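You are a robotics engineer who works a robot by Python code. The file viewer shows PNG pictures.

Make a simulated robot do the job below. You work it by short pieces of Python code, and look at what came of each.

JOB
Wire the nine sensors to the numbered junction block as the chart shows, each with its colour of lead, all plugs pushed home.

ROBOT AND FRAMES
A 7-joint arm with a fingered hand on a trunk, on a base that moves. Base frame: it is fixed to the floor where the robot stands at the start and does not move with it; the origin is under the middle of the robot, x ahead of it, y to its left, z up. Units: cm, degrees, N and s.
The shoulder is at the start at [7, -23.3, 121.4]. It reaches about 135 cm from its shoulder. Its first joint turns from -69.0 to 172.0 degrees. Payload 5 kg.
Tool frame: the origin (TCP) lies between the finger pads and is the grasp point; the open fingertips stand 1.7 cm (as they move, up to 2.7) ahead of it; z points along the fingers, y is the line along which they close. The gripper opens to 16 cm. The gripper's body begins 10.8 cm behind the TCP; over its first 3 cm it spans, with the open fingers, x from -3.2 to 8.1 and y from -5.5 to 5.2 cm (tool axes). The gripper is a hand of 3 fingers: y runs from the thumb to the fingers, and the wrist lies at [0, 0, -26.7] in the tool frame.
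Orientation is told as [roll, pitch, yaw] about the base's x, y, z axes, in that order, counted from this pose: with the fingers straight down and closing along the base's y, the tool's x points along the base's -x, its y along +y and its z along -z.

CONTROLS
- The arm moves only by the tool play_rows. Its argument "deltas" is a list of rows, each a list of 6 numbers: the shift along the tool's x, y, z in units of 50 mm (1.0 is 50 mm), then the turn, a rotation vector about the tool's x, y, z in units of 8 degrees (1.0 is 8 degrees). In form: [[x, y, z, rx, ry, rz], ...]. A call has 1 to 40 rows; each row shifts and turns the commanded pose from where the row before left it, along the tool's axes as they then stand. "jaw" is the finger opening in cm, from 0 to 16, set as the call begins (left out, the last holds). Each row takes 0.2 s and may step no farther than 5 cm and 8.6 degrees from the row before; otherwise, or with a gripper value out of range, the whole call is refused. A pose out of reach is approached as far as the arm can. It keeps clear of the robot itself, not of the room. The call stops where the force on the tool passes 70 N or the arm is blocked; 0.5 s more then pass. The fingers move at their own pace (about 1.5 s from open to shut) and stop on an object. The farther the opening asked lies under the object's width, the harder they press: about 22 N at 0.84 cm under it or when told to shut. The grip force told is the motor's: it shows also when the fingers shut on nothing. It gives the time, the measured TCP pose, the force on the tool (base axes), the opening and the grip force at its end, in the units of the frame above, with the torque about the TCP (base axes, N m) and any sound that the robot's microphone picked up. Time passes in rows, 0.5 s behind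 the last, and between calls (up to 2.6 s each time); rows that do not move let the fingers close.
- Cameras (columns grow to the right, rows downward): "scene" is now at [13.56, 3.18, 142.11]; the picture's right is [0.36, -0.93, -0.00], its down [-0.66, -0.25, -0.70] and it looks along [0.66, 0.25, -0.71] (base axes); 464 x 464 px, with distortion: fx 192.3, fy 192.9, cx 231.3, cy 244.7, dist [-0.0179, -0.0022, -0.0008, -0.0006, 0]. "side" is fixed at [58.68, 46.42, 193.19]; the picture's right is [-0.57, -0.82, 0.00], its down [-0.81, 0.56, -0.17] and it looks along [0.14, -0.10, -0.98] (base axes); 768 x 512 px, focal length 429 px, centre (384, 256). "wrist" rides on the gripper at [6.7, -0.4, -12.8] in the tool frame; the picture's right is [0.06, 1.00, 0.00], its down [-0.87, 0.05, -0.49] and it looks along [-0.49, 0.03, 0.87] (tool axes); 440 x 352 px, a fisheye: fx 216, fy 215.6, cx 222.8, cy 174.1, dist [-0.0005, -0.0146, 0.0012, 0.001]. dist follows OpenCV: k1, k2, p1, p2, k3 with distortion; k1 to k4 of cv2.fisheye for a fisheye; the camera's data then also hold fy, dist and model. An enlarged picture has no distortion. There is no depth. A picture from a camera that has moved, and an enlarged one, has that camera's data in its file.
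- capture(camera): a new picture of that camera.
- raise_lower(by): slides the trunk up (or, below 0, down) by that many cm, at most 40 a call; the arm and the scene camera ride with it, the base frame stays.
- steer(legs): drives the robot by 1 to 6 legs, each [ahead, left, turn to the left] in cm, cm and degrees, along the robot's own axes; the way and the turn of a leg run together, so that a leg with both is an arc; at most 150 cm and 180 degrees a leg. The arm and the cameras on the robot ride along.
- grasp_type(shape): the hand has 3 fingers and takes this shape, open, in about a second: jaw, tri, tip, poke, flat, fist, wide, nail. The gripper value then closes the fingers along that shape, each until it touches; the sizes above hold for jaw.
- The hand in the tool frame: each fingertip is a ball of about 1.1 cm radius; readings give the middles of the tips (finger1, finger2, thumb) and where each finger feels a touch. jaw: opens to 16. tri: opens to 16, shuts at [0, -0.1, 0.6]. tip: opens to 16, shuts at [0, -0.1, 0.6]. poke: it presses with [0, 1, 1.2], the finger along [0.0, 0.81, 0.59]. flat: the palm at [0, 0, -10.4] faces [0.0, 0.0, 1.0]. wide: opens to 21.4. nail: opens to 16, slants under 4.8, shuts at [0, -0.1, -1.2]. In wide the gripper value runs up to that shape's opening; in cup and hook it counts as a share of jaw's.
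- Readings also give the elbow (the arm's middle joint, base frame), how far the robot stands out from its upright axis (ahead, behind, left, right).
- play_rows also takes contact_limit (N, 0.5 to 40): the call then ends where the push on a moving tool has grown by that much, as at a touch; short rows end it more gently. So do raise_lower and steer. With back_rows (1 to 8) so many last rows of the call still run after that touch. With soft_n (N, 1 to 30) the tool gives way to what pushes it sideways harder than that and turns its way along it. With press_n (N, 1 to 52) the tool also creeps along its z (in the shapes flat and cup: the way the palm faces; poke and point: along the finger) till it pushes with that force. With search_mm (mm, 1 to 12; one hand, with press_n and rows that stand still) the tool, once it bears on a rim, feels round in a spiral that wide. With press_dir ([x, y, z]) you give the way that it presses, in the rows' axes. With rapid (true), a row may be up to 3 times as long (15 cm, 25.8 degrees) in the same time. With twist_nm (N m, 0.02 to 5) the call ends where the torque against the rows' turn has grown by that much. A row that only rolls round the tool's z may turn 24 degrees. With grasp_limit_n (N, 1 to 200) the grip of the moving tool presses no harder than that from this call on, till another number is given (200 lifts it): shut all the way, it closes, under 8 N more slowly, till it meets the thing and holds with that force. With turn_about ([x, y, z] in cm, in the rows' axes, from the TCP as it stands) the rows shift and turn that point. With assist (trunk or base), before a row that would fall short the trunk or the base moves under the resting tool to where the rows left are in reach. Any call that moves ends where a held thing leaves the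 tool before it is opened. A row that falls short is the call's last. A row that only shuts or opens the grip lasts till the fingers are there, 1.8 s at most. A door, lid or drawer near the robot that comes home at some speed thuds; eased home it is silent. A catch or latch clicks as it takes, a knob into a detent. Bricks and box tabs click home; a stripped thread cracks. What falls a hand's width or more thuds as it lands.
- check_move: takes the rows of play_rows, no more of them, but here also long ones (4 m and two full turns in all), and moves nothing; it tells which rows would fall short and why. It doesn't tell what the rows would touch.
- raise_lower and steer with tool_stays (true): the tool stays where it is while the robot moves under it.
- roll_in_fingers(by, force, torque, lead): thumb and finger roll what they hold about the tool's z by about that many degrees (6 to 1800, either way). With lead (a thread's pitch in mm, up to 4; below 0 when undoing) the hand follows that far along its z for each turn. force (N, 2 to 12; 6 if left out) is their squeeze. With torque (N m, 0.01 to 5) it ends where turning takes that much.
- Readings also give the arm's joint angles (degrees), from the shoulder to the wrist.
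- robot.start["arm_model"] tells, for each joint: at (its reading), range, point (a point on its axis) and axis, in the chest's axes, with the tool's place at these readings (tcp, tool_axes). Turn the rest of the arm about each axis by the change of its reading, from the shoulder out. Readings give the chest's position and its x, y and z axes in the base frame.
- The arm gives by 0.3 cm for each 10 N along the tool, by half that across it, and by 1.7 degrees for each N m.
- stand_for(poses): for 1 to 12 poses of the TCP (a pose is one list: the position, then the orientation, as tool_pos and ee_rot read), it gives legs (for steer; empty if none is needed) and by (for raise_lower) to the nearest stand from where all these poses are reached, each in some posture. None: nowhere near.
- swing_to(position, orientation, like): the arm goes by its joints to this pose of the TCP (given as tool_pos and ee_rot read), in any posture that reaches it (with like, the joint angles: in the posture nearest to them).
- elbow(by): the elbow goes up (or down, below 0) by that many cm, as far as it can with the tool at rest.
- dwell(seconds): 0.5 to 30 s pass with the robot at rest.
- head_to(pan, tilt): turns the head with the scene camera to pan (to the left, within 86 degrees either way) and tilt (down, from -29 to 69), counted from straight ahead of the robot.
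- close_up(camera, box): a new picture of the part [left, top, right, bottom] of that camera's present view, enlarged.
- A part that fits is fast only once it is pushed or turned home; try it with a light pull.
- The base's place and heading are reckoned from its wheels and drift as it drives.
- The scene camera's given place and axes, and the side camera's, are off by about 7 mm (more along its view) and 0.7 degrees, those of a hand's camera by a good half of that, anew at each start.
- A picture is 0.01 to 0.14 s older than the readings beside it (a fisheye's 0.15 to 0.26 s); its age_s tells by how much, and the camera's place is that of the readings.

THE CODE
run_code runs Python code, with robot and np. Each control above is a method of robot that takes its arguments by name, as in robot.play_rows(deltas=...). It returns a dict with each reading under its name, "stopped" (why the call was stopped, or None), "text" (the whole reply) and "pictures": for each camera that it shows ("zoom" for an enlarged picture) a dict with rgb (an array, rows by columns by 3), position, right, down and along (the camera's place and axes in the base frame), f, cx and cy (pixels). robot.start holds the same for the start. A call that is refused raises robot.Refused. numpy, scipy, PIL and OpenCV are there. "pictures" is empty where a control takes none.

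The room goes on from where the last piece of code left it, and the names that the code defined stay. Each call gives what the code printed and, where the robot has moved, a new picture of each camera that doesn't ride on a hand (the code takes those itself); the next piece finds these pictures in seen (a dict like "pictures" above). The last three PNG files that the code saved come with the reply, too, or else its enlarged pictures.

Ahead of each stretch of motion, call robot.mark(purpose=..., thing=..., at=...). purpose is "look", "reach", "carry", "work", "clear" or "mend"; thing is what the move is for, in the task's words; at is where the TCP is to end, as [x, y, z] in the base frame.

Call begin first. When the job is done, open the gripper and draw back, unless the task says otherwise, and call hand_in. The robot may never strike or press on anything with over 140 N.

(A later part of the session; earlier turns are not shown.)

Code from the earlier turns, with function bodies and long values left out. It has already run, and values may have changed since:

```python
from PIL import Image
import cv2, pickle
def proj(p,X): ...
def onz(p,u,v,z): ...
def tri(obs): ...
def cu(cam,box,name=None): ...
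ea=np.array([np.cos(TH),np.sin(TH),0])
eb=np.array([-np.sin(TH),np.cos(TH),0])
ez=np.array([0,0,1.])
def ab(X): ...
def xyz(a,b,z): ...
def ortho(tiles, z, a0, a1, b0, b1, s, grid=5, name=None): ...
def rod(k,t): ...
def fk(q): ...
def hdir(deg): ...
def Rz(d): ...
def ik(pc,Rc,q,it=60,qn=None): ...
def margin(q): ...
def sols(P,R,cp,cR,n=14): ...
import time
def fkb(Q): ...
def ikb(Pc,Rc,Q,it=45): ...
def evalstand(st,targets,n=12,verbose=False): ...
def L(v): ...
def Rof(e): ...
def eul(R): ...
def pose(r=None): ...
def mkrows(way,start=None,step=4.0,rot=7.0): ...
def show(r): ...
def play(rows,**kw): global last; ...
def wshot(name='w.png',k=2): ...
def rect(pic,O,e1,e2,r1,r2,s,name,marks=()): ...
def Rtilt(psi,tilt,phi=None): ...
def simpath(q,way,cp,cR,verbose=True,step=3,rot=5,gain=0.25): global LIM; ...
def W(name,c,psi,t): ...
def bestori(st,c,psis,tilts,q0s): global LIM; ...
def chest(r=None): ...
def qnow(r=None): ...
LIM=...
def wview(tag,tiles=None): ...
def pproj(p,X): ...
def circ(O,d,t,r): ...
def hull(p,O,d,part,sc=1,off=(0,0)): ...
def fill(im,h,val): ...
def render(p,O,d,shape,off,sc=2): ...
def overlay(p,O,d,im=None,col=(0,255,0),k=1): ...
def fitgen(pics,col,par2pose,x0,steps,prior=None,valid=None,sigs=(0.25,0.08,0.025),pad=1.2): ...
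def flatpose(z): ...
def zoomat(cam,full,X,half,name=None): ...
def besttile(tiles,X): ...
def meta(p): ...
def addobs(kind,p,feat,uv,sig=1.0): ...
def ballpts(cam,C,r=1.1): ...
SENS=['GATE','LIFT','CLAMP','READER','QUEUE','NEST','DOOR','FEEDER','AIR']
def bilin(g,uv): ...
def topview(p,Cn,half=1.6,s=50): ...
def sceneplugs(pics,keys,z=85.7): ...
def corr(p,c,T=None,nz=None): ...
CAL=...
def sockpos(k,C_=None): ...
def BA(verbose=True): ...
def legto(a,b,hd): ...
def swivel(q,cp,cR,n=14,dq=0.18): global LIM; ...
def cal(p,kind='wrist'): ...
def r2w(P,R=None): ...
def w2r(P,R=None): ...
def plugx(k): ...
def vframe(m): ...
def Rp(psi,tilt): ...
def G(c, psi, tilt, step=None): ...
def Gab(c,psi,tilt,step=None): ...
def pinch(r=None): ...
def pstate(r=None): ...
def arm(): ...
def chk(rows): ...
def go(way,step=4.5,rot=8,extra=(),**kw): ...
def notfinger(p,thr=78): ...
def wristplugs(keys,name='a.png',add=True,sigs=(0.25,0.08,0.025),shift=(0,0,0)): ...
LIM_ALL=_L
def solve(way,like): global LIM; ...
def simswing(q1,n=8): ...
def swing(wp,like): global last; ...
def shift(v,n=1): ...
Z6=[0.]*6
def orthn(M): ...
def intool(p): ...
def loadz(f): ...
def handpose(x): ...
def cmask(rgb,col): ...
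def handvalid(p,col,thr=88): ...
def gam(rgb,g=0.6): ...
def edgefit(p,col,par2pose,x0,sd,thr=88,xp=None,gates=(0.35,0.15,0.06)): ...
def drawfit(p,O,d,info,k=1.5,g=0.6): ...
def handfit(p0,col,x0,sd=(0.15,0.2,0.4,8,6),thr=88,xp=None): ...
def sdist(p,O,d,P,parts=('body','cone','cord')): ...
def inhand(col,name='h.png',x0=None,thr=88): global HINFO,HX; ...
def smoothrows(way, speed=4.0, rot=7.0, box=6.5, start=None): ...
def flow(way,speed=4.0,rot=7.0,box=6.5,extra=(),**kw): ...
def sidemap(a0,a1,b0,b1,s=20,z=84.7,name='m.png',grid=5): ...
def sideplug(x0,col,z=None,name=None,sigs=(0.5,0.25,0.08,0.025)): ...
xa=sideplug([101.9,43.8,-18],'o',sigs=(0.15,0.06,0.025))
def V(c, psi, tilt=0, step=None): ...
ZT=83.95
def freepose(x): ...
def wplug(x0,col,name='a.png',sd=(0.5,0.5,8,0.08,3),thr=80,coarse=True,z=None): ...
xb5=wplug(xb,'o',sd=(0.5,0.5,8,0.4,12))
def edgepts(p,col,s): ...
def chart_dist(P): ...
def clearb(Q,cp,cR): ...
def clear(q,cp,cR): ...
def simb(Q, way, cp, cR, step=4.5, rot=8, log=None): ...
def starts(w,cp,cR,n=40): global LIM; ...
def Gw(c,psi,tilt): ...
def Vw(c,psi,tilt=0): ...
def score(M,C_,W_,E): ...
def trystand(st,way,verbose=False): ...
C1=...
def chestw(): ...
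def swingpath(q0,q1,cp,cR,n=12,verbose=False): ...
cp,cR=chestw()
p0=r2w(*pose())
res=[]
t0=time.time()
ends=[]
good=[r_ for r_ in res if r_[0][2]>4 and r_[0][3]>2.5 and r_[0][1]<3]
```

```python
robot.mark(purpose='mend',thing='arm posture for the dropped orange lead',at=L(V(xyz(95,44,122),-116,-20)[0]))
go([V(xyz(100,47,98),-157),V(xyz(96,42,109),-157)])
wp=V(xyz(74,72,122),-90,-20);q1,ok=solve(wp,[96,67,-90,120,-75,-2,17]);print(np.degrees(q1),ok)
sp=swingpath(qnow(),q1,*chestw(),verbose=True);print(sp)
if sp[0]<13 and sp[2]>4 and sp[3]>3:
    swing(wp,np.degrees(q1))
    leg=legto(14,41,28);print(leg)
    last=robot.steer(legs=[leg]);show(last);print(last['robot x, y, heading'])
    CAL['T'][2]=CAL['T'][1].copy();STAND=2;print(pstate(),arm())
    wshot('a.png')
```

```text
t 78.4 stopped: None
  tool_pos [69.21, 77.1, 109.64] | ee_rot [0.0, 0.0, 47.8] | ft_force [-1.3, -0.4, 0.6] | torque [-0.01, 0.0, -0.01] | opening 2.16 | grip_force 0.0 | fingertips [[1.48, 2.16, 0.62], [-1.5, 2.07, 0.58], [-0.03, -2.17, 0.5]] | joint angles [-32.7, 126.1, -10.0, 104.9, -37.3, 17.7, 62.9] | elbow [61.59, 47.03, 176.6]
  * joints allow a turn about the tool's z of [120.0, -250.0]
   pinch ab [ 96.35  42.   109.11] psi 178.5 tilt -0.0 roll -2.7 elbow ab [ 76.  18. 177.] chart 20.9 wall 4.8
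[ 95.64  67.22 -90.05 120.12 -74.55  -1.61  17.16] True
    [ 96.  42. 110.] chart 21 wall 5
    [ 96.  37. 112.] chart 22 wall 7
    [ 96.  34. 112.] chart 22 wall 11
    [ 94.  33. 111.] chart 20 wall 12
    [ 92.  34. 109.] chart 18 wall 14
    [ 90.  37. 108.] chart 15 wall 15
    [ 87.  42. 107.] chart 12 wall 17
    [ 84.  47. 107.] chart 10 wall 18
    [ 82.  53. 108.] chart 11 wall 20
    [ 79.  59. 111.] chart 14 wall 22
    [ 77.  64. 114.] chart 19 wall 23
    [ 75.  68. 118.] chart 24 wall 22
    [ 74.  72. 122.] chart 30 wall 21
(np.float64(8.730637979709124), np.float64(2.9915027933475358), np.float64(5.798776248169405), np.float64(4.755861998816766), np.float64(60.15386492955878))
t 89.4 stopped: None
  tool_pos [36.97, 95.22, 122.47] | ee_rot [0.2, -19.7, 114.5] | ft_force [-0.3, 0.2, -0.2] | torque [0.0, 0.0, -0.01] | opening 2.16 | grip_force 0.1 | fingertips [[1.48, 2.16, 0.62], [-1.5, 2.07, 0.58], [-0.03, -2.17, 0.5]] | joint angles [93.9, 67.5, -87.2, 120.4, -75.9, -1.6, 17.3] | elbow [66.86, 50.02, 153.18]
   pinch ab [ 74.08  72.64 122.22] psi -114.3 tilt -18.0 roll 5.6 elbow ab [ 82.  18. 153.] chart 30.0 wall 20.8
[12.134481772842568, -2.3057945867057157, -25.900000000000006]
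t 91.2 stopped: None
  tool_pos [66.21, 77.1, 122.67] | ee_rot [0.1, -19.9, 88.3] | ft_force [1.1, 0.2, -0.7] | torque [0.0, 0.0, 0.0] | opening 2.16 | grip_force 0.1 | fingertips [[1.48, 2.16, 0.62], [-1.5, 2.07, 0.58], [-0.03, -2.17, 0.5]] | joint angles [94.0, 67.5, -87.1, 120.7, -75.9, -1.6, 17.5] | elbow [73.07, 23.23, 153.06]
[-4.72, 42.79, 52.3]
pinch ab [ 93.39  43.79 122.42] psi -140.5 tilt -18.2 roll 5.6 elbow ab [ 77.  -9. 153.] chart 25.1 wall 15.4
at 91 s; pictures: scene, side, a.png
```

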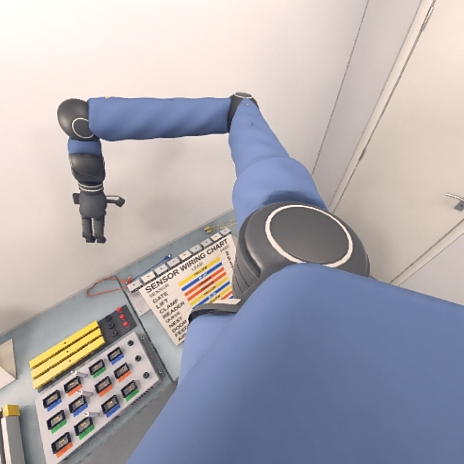

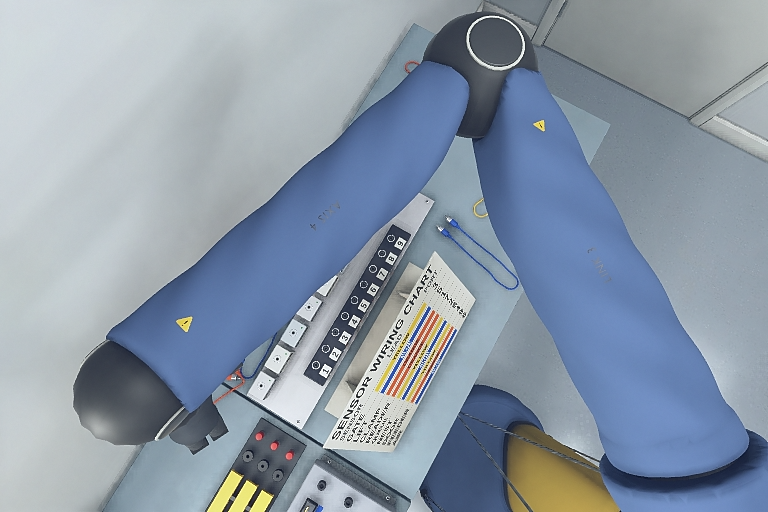

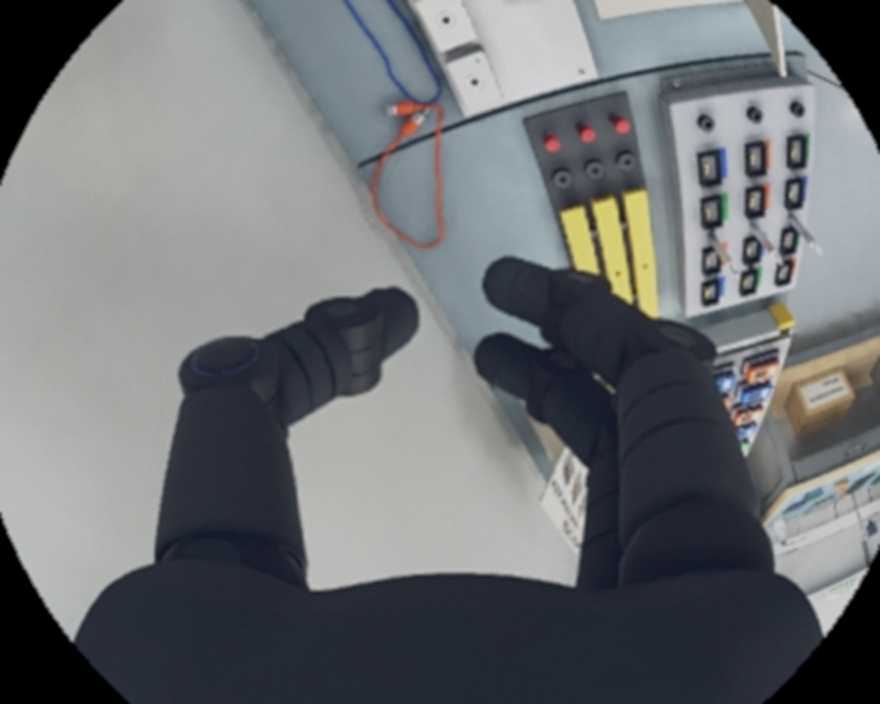

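```python
def findsock(p,X,k,rng_=0.6,s=50):
    half=1.15+rng_;im=topview(p,X,half,s).astype(np.float32);g=cv2.GaussianBlur(im.mean(2),(0,0),1.0)
    gx=cv2.Sobel(g,cv2.CV_32F,1,0)/8;gy=cv2.Sobel(g,cv2.CV_32F,0,1)/8;mg=np.sqrt(gx*gx+gy*gy)+3.0
    n=int(1.1*s);yy,xx=np.mgrid[-n:n+1,-n:n+1]/s;rr=np.hypot(xx,yy)+1e-6;ux,uy=xx/rr,yy/rr
    gs=lambda r0,w=0.035:np.exp(-0.5*((rr-r0)/w)**2)
    if k in SENS: Ws=3.0*gs(0.34,0.045);Wq=0.5*(gs(0.79)+gs(0.94))
    else: Ws=gs(0.785)-gs(0.945)+0.7*(gs(0.31,0.03)-gs(0.41,0.03));Wq=0.2*(gs(0.785)+gs(0.945))
    mt=lambda a,t:cv2.matchTemplate(a.astype(np.float32),t.astype(np.float32),cv2.TM_CCORR)
    nx,ny=gx/mg,gy/mg
    sc_=mt(nx,Ws*ux)+mt(ny,Ws*uy)+mt(nx*nx-ny*ny,Wq*(ux*ux-uy*uy))+mt(2*nx*ny,Wq*2*ux*uy);sc_/=np.abs(Ws).sum()+Wq.sum()
    sc_=cv2.resize(sc_,None,fx=5,fy=5,interpolation=cv2.INTER_CUBIC);y,x=np.unravel_index(sc_.argmax(),sc_.shape)
    x=(x+.5)/5-.5+n;y=(y+.5)/5-.5+n
    return X+ea*(half-(y+.5)/s)+eb*(half-(x+.5)/s),float(sc_.max())
def wsocks(keys,name='s.png',rng_=0.6,add=True,minq=0.2,cam='wrist'):
    w=cal(robot.capture(camera=cam)['pictures'][cam],cam);ims=[];out=[]
    for k in keys:
        X=sockpos(k);u,v=proj(w,X)[0];H,Wd=w['rgb'].shape[:2]
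        if not(12<u<Wd-12 and 12<v<H-12) or (X-w['position'])@w['along']<1: continue
        p0=zoomat(cam,w,X,max(38,216*2.6/np.linalg.norm(X-w['position'])));p=cal(p0,cam)
        Y,q=findsock(p,X,k,rng_);print('  ',k,'off',ab(Y-X)[:2],'q %.2f'%q)
        im=topview(p,Y,1.5,60)
        for r_ in (0.33,0.94): cv2.circle(im,(int(89.5*16),int(89.5*16)),int(r_*60*16),(0,255,0) if q>minq else (255,0,0),1,cv2.LINE_AA,4)
        cv2.putText(im,k,(3,14),0,0.5,(255,0,255),1);ims.append(im)
        if q>minq:
            out.append((k,p0,pproj(p,Y)))
            if add: addobs(cam,p0,k,pproj(p,Y),1.0)
    if name and ims:
        while len(ims)%6 and len(ims)>6: ims.append(ims[0]*0)
        Image.fromarray(np.vstack([np.hstack(ims[i:i+6]) for i in range(0,len(ims),6)])).save(name)
    return out
wsocks(['GATE','LIFT'],rng_=2.0,name='a.png')
wsocks(SENS[:6],rng_=1.8,name='b.png',cam='scene',add=False)
C1=[Vw((100.9,46.8,92),-157),Vw((100.9,46.8,85.4),-157),Vw((100.5,57,86),150),Vw((100.5,65.5,85.4),88),Gw((100.5,65.5,85.3),88,64),Gw((97,58,105),130,20),Gw((97,56,122),220,-10),Gw((100,56,135),-90,-26),Gw((100,45,118),-90,-26),Gw((91.4,29.2,100),-90,-26),Gw((91.4,29.2,92.5),-90,-26),
    Gw((93,27,104),-90,-15),Gw((95,36,106),180,5),Gw((100.5,52,93),88,55),Gw((100.5,58,85.3),88,64),Gw((97,50,106),130,20),Gw((90,40,110),220,-10),Gw((83.1,33.2,98),-90,-26),Gw((83.1,33.2,90),-90,-26)]
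def sim(way,verbose=True):
    log=[];Q,M,C_,W_,E=simb(qnow()[None],[r2w(*pose())]+list(way),*chestw(),log=log)
    if verbose:
        for (q,m,c,w),wp in zip(log,way): print('   ',ab(wp[0]).round(0),np.degrees(q[0]).round(0),'m %.0f chart %.1f wall %.1f'%(m[0],c[0],w[0]))
    return M[0],C_[0],W_[0],E[0]
sim(C1)
```

```text
GATE off [-0.04  0.15] q 0.61
   GATE off [0.33 0.3 ] q 0.67
   LIFT off [0.33 0.28] q 0.71
   CLAMP off [0.31 0.25] q 0.66
   READER off [0.3  0.23] q 0.61
   QUEUE off [0.33 0.22] q 0.67
   NEST off [0.35 0.2 ] q 0.58
    [101.  47.  93.] [ 77.  46. -97.  87. -73.  -8.  45.] m 9 chart 20.2 wall 3.2
    [101.  47.  86.] [ 73.  44. -99.  82. -68. -10.  42.] m 13 chart 22.0 wall 3.0
    [101.  57.  87.] [ 70.  35. -90.  76. -74. -13.  96.] m 10 chart 19.1 wall 2.8
    [101.  65.  86.] [ 66.  26. -82.  66. -79. -18. 156.] m 5 chart 15.6 wall 2.1
    [100.  65.  86.] [ 41.  48. -71.  81. -16.  16. 112.] m 12 chart 3.3 wall 3.3
    [ 97.  58. 106.] [ 80.  47. -87.  91. -73.   8.  98.] m 11 chart 6.9 wall 3.0
    [ 97.  55. 122.] [ 99.  48. -94. 105. -82.   1.  21.] m 2 chart 25.6 wall 3.8
    [100.  55. 135.] [104.  54. -90.  98. -75.  19. -38.] m 4 chart 31.4 wall 4.8
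    [100.  44. 118.] [ 93.  65. -95. 103. -65.  14. -47.] m 10 chart 28.9 wall 4.8
    [ 92.  28. 100.] [  80.   80. -102.  109.  -50.    8.  -60.] m 21 chart 15.0 wall 6.2
    [92. 28. 93.] [  75.   77. -105.  105.  -43.    7.  -63.] m 37 chart 15.2 wall 12.9
    [ 93.  26. 104.] [  86.   78. -101.  109.  -66.    4.  -56.] m 18 chart 15.7 wall 11.0
    [ 94.  36. 107.] [ 87.  62. -97. 105. -81.   2.  46.] m 3 chart 17.3 wall 8.1
    [100.  52.  94.] [ 50.  63. -78.  94. -21.  13. 119.] m 6 chart 12.5 wall 3.2
    [100.  58.  86.] [ 43.  54. -78.  83.  -9.  20. 116.] m 53 chart 5.6 wall 7.0
    [ 97.  50. 107.] [ 84.  54. -93.  96. -70.  11.  96.] m 14 chart 9.5 wall 3.5
    [ 90.  39. 110.] [  93.   65. -101.  121.  -73.   -8.   17.] m 10 chart 14.8 wall 4.7
    [83. 32. 98.] [  80.   80. -108.  119.  -45.    0.  -54.] m 15 chart 6.8 wall 18.7
    [83. 32. 90.] [  75.   76. -111.  114.  -37.   -1.  -58.] m 27 chart 7.0 wall 20.1
at 91 s; pictures: a.png, b.png
```

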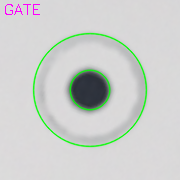

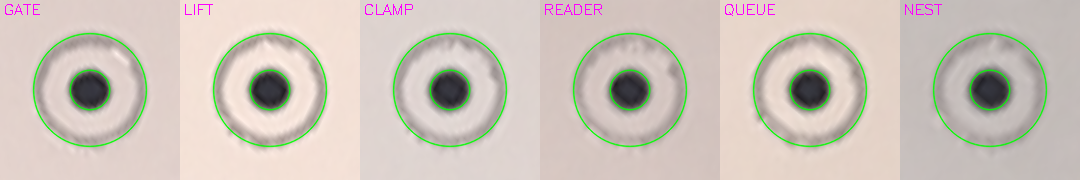

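```python
def swivelset(n=8,dq=0.12):
    global LIM
    LIM=LIM_ALL;q=qnow();p0,R0_,_,_=fk(q);out=[q]
    for sg in (-1,1):
        qq=q.copy();prev=None
        for i in range(n):
            pp,RR,pts,axs=fk(qq);J=np.vstack([np.cross(axs,pp-pts).T/30,axs.T]);nv=np.linalg.svd(J)[2][-1]
            nv=nv*(sg*np.sign(nv[0]) if prev is None else np.sign(nv@prev));prev=nv
            qq,ok=ik(p0,R0_,np.clip(qq+dq*nv,LIM[:,0],LIM[:,1]))
            if not ok or margin(qq)<0.5:break
            out.append(qq.copy())
    Q=np.array(out);e=fkb(Q)[2][:,3,2];o=np.argsort(e);return Q[o],e[o]-e[0]
def elbowscan(way):
    Q,dz=swivelset();Qf,M,C_,W_,E=simb(Q,[r2w(*pose())]+list(way),*chestw())
    for i in range(len(Q)): print('  dz %.1f'%dz[i],np.degrees(Q[i]).round(0),'m %.0f chart %.1f wall %.1f'%(M[i],C_[i],W_[i]))
elbowscan(C1)
```

```text
dz -4.3 [ 82.  67. -72. 120. -82.  -3.  17.] m -6 chart -0.4 wall 1.2
  dz -2.9 [ 86.  67. -77. 120. -80.  -3.  17.] m -3 chart 0.8 wall 1.5
  dz -1.4 [ 90.  67. -82. 121. -78.  -2.  17.] m -1 chart 2.0 wall 1.8
  dz 0.0 [ 94.  68. -87. 121. -76.  -2.  18.] m 2 chart 3.3 wall 2.1
  dz 1.4 [ 98.  68. -92. 121. -74.  -1.  18.] m 5 chart 4.4 wall 2.4
  dz 2.8 [102.  67. -97. 121. -72.  -0.  18.] m 8 chart 5.3 wall 2.7
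  dz 4.3 [ 106.   67. -103.  121.  -70.    0.   18.] m 10 chart 6.2 wall 2.9
  dz 5.8 [ 110.   67. -108.  121.  -68.    1.   19.] m 11 chart 6.8 wall 3.2
  dz 7.3 [ 114.   66. -113.  121.  -66.    1.   19.] m 9 chart 6.8 wall 3.5
  dz 8.9 [ 118.   65. -118.  121.  -63.    2.   20.] m 4 chart 6.8 wall 3.7
  dz 10.6 [ 122.   64. -123.  122.  -61.    2.   20.] m -0 chart 6.8 wall 3.7
  dz 12.3 [ 125.   63. -128.  122.  -58.    3.   20.] m -4 chart 6.8 wall 3.7
at 91 s; pictures: none, as the robot has not moved
```

```python
last=robot.elbow(by=5.3);show(last)
xb=xb5[:3].copy();d=hdir(xb[2]);ms=hdir(xb[2]-90);tgt=xyz(xb[0],xb[1],ZT+1.45)-2.5*d
robot.mark(purpose='mend',thing='dropped orange lead',at=L(V(tgt,xb[2])[0]))
go([V(tgt-1.0*d+0.3*ms+4.5*ez,xb[2],0)])
xb5=wplug(xb,'o',thr=60);xa5=wplug(xa,'o','b.png',thr=60);wshot('c.png');
```

```text
t 92.6 stopped: None
  tool_pos [66.33, 77.13, 122.55] | ee_rot [0.1, -19.8, 88.2] | ft_force [-0.2, -0.6, 0.3] | torque [0.06, 0.01, -0.02] | opening 2.16 | grip_force 0.1 | fingertips [[1.48, 2.16, 0.62], [-1.5, 2.07, 0.58], [-0.03, -2.17, 0.5]] | joint angles [108.8, 66.9, -105.8, 121.0, -68.8, 0.7, 18.6] | elbow [72.79, 22.91, 158.22]
t 95.3 stopped: None
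  tool_pos [72.65, 85.1, 90.51] | ee_rot [0.1, -0.1, 48.1] | ft_force [-0.1, 1.3, 0.1] | torque [0.03, -0.04, -0.02] | opening 2.16 | grip_force 0.1 | fingertips [[1.48, 2.16, 0.62], [-1.5, 2.07, 0.58], [-0.03, -2.17, 0.5]] | joint angles [85.5, 42.9, -113.3, 85.9, -63.4, -1.8, 47.7] | elbow [72.7, 47.09, 146.09]
  * joints allow a turn about the tool's z of [130.0, -230.0]
   pinch ab [102.83  47.82  89.98] psi 178.8 tilt -0.0 roll -2.6 elbow ab [ 86.  13. 146.] chart 25.4 wall 3.1
wrist fit [  98.29   45.93 -156.44   84.96    1.81] n 391 rms 0.008 sd [0.01 0.01 0.11 0.06 0.95]
wrist fit [101.61  43.81 -19.05  85.11  -1.43] n 233 rms 0.008 sd [0.02 0.01 0.14 0.08 1.15]
at 95 s; pictures: scene, side, a.png, b.png, c.png
```

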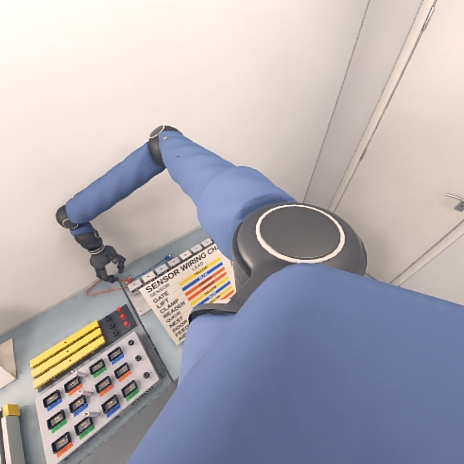

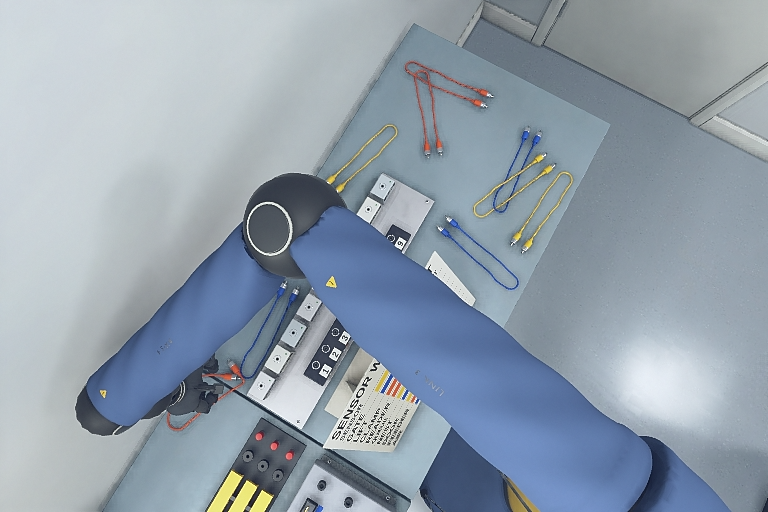

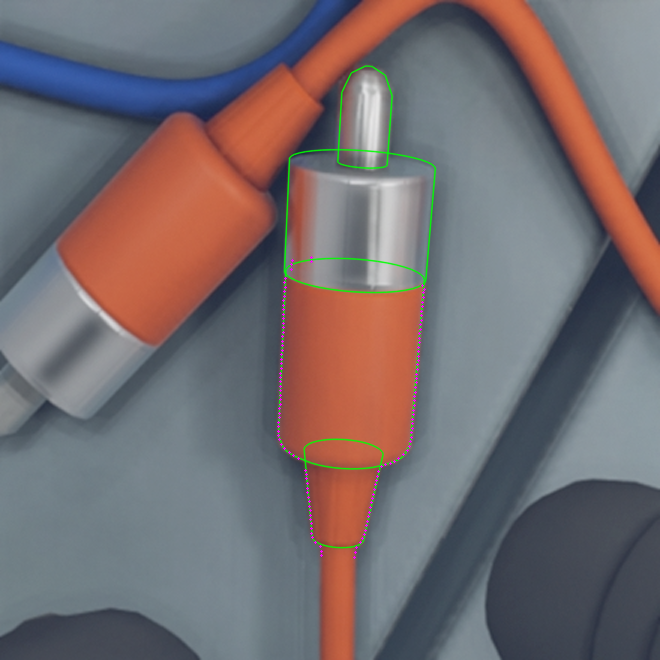

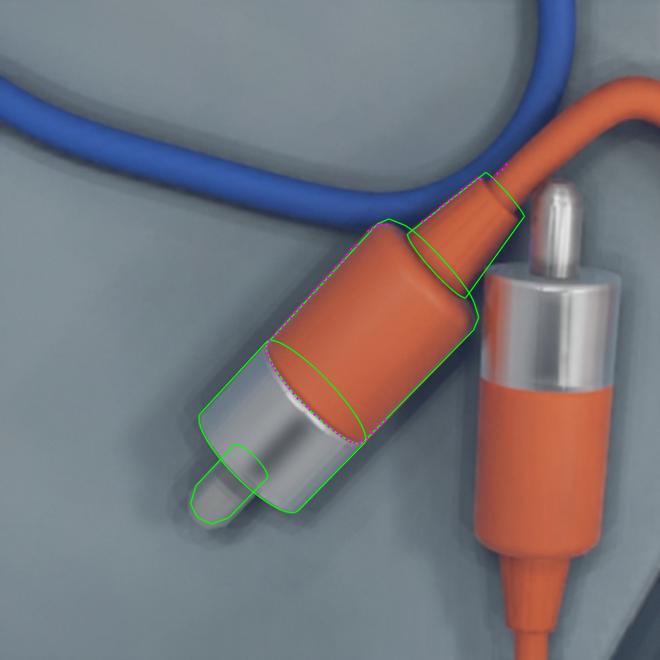

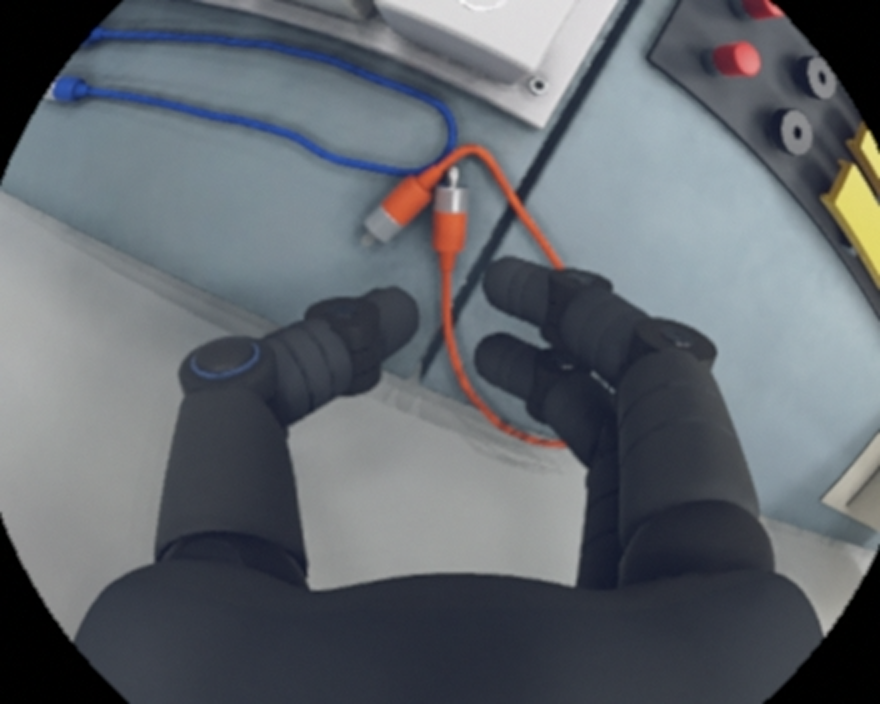

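```python
xb=xb5[:3].copy();d=hdir(xb[2]);ms=hdir(xb[2]-90);tgt=xyz(xb[0],xb[1],ZT+1.45)-2.3*d
go([V(tgt-1.2*d+0.3*ms+0.7*ez,xb[2],0,2.0),V(tgt-1.2*d+0.3*ms-0.4*ez,xb[2],0,0.15)],contact_limit=2.0)
def touches():
    P,R=r2w(*pose());print('   touch',[None if t is None else ab(P+R@np.array(t)) for t in last.get('touch',[])],'tips',[ab(P+R@np.array(t)) for t in last['fingertips']])
touches()
P,R=r2w(*pose());zc=(P+R@np.array([0,-0.05,0.52]))[2];print(zc)
if zc<85.75:
    tgt[2]=zc+0.08
    go([V(tgt-1.0*d+0.3*ms,xb[2],0,0.5),V(tgt+0.2*ms,xb[2],0,0.5)],contact_limit=4.0)
    r=play([Z6]*6,jaw=0.0,grasp_limit_n=5);show(r);touches()
cu('wrist',[170,110,290,230],'a.png');
```

```text
t 98.9 stopped: stopped in row 10: the force on the tool changed by as much as was asked; the commanded pose now lies on the row's line, as far along as the tool got
  tool_pos [71.68, 84.81, 85.8] | ee_rot [0.1, -0.1, 48.1] | ft_force [0.2, 1.4, -0.4] | torque [0.01, 0.02, -0.02] | opening 2.15 | grip_force 0.0 | fingertips [[1.53, 2.09, 0.54], [-1.5, 2.07, 0.58], [-0.03, -2.17, 0.5]] | joint angles [82.1, 41.8, -114.1, 84.0, -60.1, -3.2, 47.1] | elbow [72.34, 47.72, 143.61]
  * joints allow a turn about the tool's z of [130.0, -230.0]
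  * stopped in row 10 the force on the tool changed by as much as was asked; the commanded pose now lies on the row's line, as far along as the tool got
   pinch ab [101.83  47.97  85.27] psi 178.8 tilt -0.0 roll -2.6 elbow ab [ 86.  14. 144.] chart 24.4 wall 3.8
   touch [] tips [array([98.89, 49.08, 85.26]), array([101.68,  50.26,  85.23]), array([102.  ,  45.79,  85.3 ])]
85.2799143177236
t 100.3 stopped: None
  tool_pos [71.43, 83.72, 85.88] | ee_rot [0.3, 0.0, 48.5] | ft_force [-0.8, 1.0, 1.3] | torque [0.0, 0.04, -0.02] | opening 2.15 | grip_force 0.1 | fingertips [[1.53, 2.09, 0.54], [-1.5, 2.07, 0.58], [-0.03, -2.17, 0.5]] | joint angles [82.0, 42.8, -114.1, 85.5, -60.1, -3.8, 46.9] | elbow [72.19, 46.7, 143.87]
  * joints allow a turn about the tool's z of [130.0, -230.0]
   pinch ab [101.14  47.09  85.35] psi 179.2 tilt 0.1 roll -2.5 elbow ab [ 86.  13. 144.] chart 23.5 wall 4.5
t 102.6 stopped: None
  tool_pos [71.23, 83.66, 85.88] | ee_rot [0.2, 0.0, 48.5] | ft_force [-0.2, 0.3, 1.2] | torque [-0.01, -0.02, -0.03] | opening 0.84 | grip_force 4.5 | fingertips [[1.51, 1.35, 0.56], [-1.47, 1.22, 0.57], [-0.11, -1.62, 0.5]] | joint angles [82.0, 42.8, -114.1, 85.7, -60.1, -4.0, 47.0] | elbow [71.99, 46.45, 143.94]
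  * mean force [0.45, -0.14, 1.5]
  * touch [[1.45, 0.42, 0.93], [-1.53, 0.51, 1.02], [0.12, -0.88, 1.01]]
  * joints allow a turn about the tool's z of [130.0, -230.0]
   touch [array([98.73, 46.72, 84.95]), array([101.42,  48.  ,  84.86]), array([100.47,  46.06,  84.87])] tips [array([98.3 , 47.54, 85.32]), array([101.08,  48.62,  85.31]), array([100.98,  45.47,  85.37])]
at 103 s; pictures: scene, side, a.png
```

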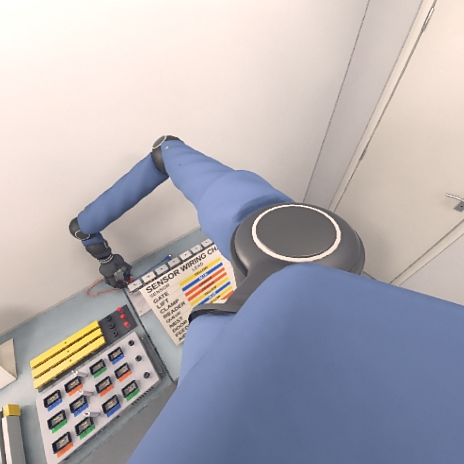

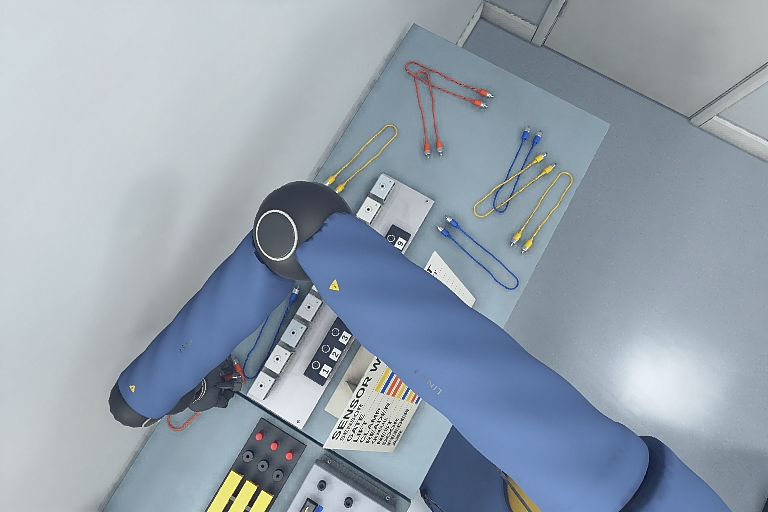

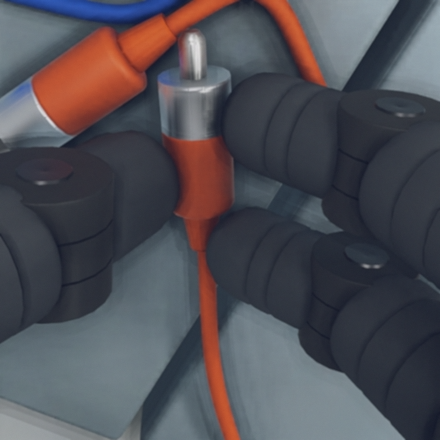

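```python
P,R=r2w(*pose());c0=P+R@np.array([0,-0.05,0.52]);z0=c0[2]
way=[V(c0+2.5*ez,-157,0,1.2),V(xyz(99.5,56,z0+5),150),V(xyz(100.3,66,z0+2.5),93),V(xyz(100.3,66.5,z0+0.15),93,0,1.2)]
print(sim([r2w(*w[:2]) for w in way]))
flow(way,speed=3,rot=7.5,box=2)
cu('wrist',[150,90,310,250],'a.png');
```

```text
[100.  47.  88.] [  84.   43. -114.   87.  -62.   -4.   48.] m 22 chart 23.6 wall 4.5
    [100.  56.  91.] [  80.   37. -104.   83.  -70.   -6.  104.] m 14 chart 23.7 wall 4.6
    [100.  66.  88.] [ 74.  27. -95.  70. -74.  -9. 157.] m 10 chart 21.3 wall 3.6
    [100.  67.  86.] [ 73.  26. -96.  67. -72.  -9. 156.] m 12 chart 20.2 wall 3.5
(np.float64(10.414746978453339), np.float64(20.17336575335809), np.float64(3.544115408298424), np.float64(0.0012261104552791836))
rows 21
t 107.1 stopped: None
  tool_pos [63.2, 101.53, 85.97] | ee_rot [0.2, -0.5, -62.1] | ft_force [0.2, -0.4, 0.4] | torque [-0.04, 0.02, 0.01] | opening 0.82 | grip_force 5.3 | fingertips [[1.51, 1.35, 0.56], [-1.52, 1.28, 0.51], [0.0, -1.43, 0.48]] | joint angles [72.6, 25.6, -95.0, 67.7, -72.7, -10.4, 155.8] | elbow [64.81, 61.21, 135.76]
  * touch [[1.4, 0.52, 0.83], [-1.55, 0.51, 1.1], [0.2, -0.66, 0.87]]
  * joints allow a turn about the tool's z of [20.0, -350.0]
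   pinch ab [100.38  65.76  85.45] psi 68.6 tilt -0.4 roll -2.3 elbow ab [ 85.  29. 136.] chart 20.0 wall 3.7
at 107 s; pictures: scene, side, a.png
```

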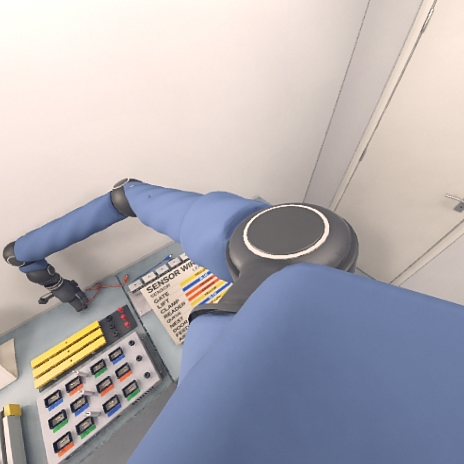

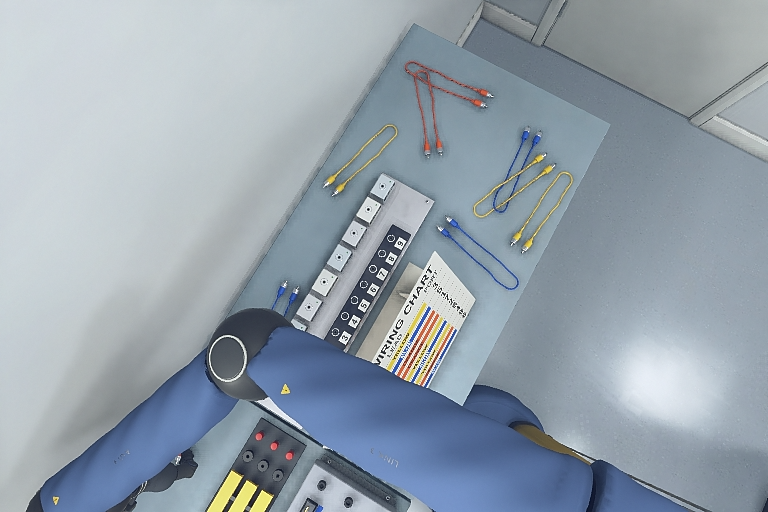

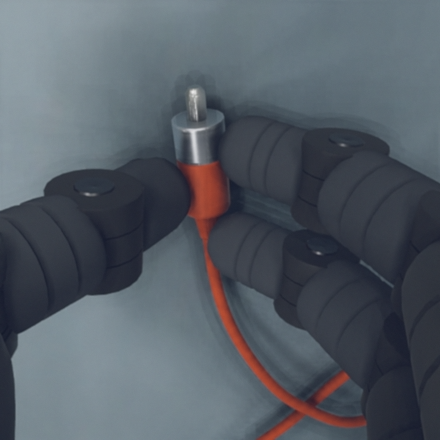

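```python
P,R=r2w(*pose());c0=P+R@np.array([0,-0.05,0.52])
way=[V(c0,93,0),V(c0+3.2*ez,93,0,1.2),G(c0+3.0*ez-2.5*hdir(93),93,64)]
print(sim([r2w(*w[:2]) for w in way]))
rows=[Z6]*2+smoothrows(way[1:],speed=3,rot=7.5,box=1.5);assert chk(rows)
r=play(rows,jaw=2.1);show(r);print(pstate(),arm())
wshot('b.png');
```

```text
[100.  66.  86.] [ 72.  26. -95.  67. -72. -10. 155.] m 12 chart 19.9 wall 3.4
    [100.  66.  89.] [ 74.  27. -94.  70. -75. -10. 157.] m 9 chart 21.4 wall 3.4
    [100.  64.  89.] [ 50.  51. -83.  82. -12.  22. 117.] m 16 chart 9.2 wall 4.1
(np.float64(9.406822276724634), np.float64(9.205882854662486), np.float64(3.3583470411179093), np.float64(0.016467317127629146))
t 113.7 stopped: None
  tool_pos [64.03, 99.09, 89.27] | ee_rot [41.9, 54.2, -17.1] | ft_force [0.9, 0.5, 0.6] | torque [-0.02, -0.03, 0.02] | opening 2.14 | grip_force 0.0 | fingertips [[1.5, 2.05, 0.59], [-1.51, 2.06, 0.65], [0.07, -2.19, 0.45]] | joint angles [50.4, 51.2, -83.2, 82.4, -11.4, 21.6, 116.9] | elbow [68.87, 32.59, 127.59]
  * joints allow a turn about the tool's z of [100.0, -320.0]
pinch ab [100.39  64.11  88.41] psi 93.2 tilt 64.2 roll -0.1 elbow ab [ 77.   2. 128.] chart 9.1 wall 6.3
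at 114 s; pictures: scene, side, b.png
```

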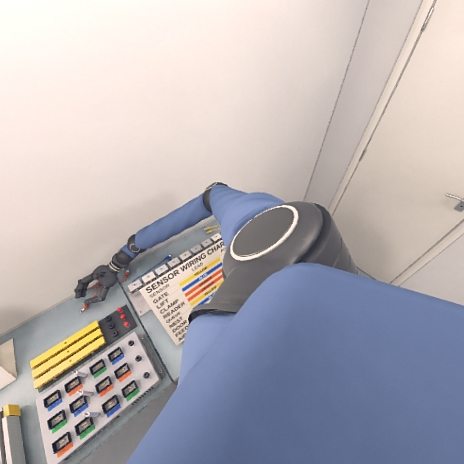

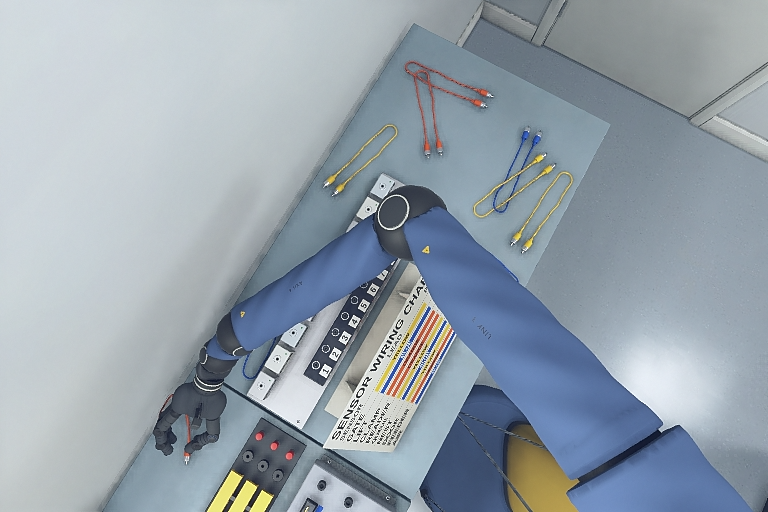

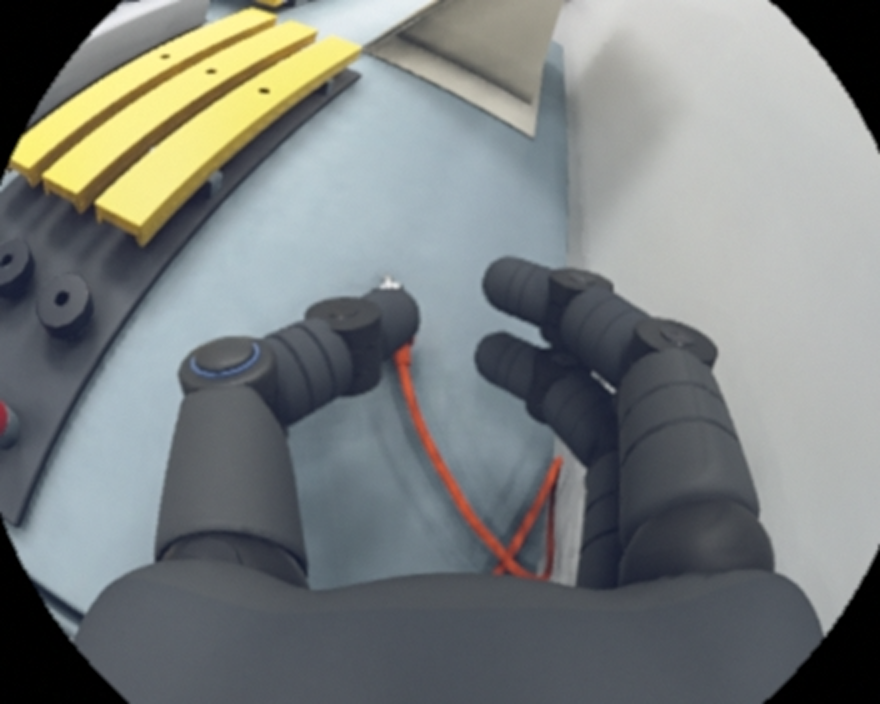

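```python
tl=sidemap(88,113,38,75,s=26,name='a.png')
```

```text
at 117 s; pictures: a.png
```

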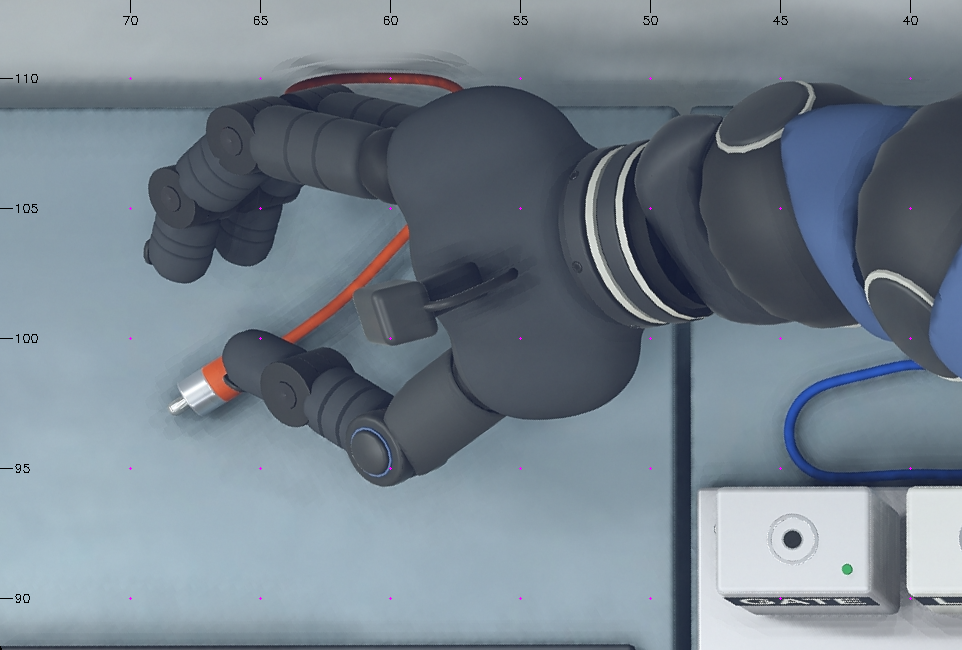

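```python
x=np.array([97.6,67.7,120.]);tgt=xyz(x[0],x[1],ZT+1.3)-2.4*hdir(x[2])
robot.mark(purpose='reach',thing='orange lead for CLAMP',at=L(G(tgt,102,64)[0]))
way=[G(tgt+2.4*ez,102,64)];print(sim([r2w(*w[:2]) for w in way+[G(tgt,102,64)]]))
go(way,step=1.5,rot=4)
x5=wplug(x,'o',thr=60,sd=(0.5,0.5,8,0.04,2));wshot('b.png');
```

```text
[99. 65. 89.] [ 54.  48. -87.  77. -16.  30. 112.] m 57 chart 9.8 wall 4.0
    [99. 65. 86.] [ 53.  47. -87.  75. -15.  31. 111.] m 60 chart 9.4 wall 4.0
(np.float64(57.3886856428468), np.float64(9.364358363702042), np.float64(3.969274954827654), np.float64(0.0033836563817182252))
t 117.5 stopped: None
  tool_pos [62.11, 99.64, 88.36] | ee_rot [41.4, 54.4, -8.9] | ft_force [0.0, -0.5, 0.6] | torque [-0.02, 0.0, -0.02] | opening 2.14 | grip_force 0.0 | fingertips [[1.5, 2.05, 0.59], [-1.51, 2.06, 0.65], [0.07, -2.19, 0.45]] | joint angles [53.5, 48.2, -86.1, 77.6, -16.4, 29.8, 112.3] | elbow [69.17, 35.98, 127.78]
  * joints allow a turn about the tool's z of [100.0, -320.0]
   pinch ab [98.84 65.45 87.5 ] psi 101.8 tilt 64.1 roll -0.4 elbow ab [ 78.   4. 128.] chart 10.5 wall 4.1
wrist fit [ 97.52  67.82 120.16  84.72  -2.54] n 280 rms 0.007 sd [0.01 0.03 0.47 0.03 0.97]
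at 118 s; pictures: scene, side, a.png, b.png
```

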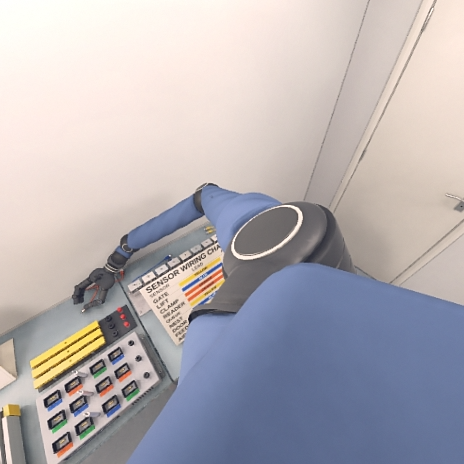

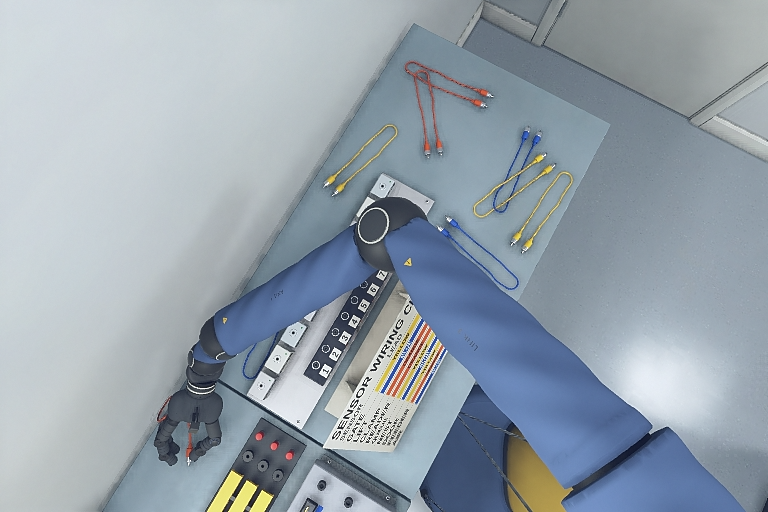

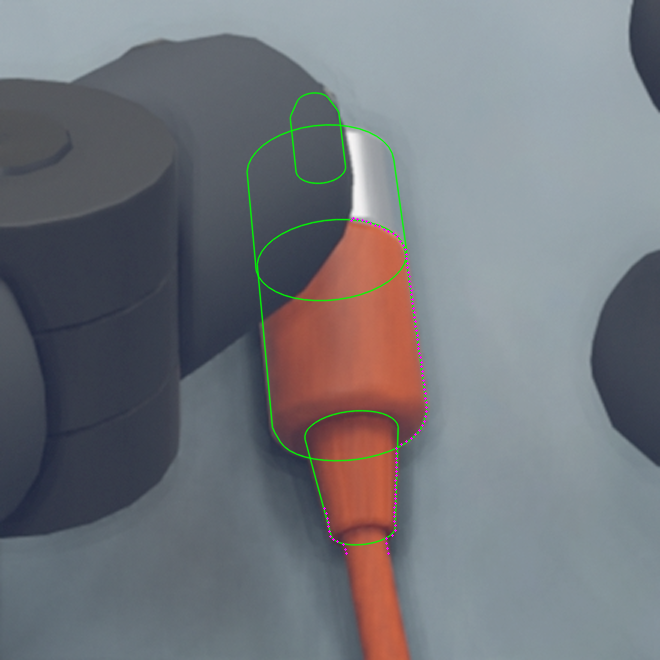

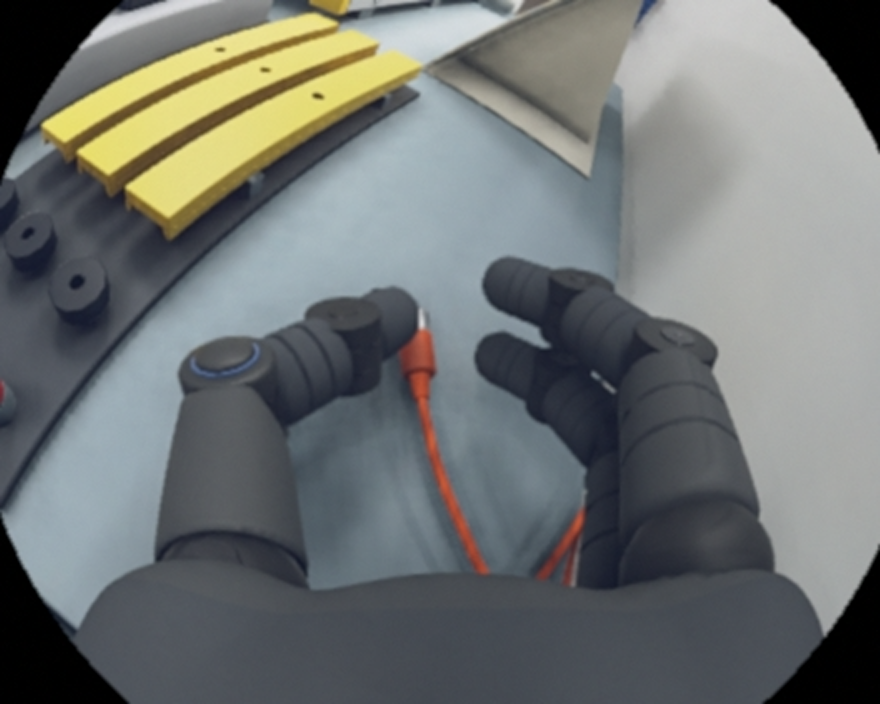

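```python
x=x5[:3];tgt=xyz(x[0],x[1],ZT+1.4)-2.45*hdir(x[2]);ms=hdir(107-90)
way=[G(tgt+0.9*ez,106,64,1.0),G(tgt+0.2*ez,106,64,0.35),G(tgt+0.2*ez-1.1*ms,108,64,0.35),G(tgt-0.5*ez-1.1*ms,108,64,0.12)]
print(sim([r2w(*w[:2]) for w in way],False))
go(way,rot=3,contact_limit=2.5);touches()
x5=wplug(x5[:3]+np.r_[-0.2,0,-3],'o',thr=60,sd=(0.5,0.5,8,0.04,2))
```

```text
(np.float64(57.48813141693687), np.float64(10.326567685721148), np.float64(2.3428113485828845), np.float64(0.005681643132133255))
t 120.8 stopped: stopped in row 12: the force on the tool changed by as much as was asked; the commanded pose now lies on the row's line, as far along as the tool got
  tool_pos [61.16, 99.01, 86.34] | ee_rot [42.0, 54.1, -2.5] | ft_force [0.5, 0.5, 0.6] | torque [-0.01, 0.01, 0.01] | opening 2.01 | grip_force 0.0 | fingertips [[1.5, 2.05, 0.59], [-1.51, 2.06, 0.65], [0.07, -2.19, 0.45]] | joint angles [55.5, 46.1, -90.1, 73.3, -17.8, 36.0, 108.3] | elbow [69.04, 38.74, 127.9]
  * touch [None, None, [-0.7, -2.45, 1.92]]
  * joints allow a turn about the tool's z of [100.0, -320.0]
  * stopped in row 12 the force on the tool changed by as much as was asked; the commanded pose now lies on the row's line, as far along as the tool got
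   pinch ab [97.7  65.29 85.48] psi 107.7 tilt 64.1 roll 0.0 elbow ab [ 79.   7. 128.] chart 11.0 wall 2.9
   touch [None, None, array([95.44, 65.55, 83.98])] tips [array([98.29, 66.83, 88.1 ]), array([99.86, 66.08, 85.64]), array([95.58, 64.58, 85.34])]
wrist fit [ 97.28  67.74 121.28  84.65  -1.  ] n 394 rms 0.008 sd [0.02 0.03 0.6  0.04 1.12]
at 121 s; pictures: scene, side, a.png
```

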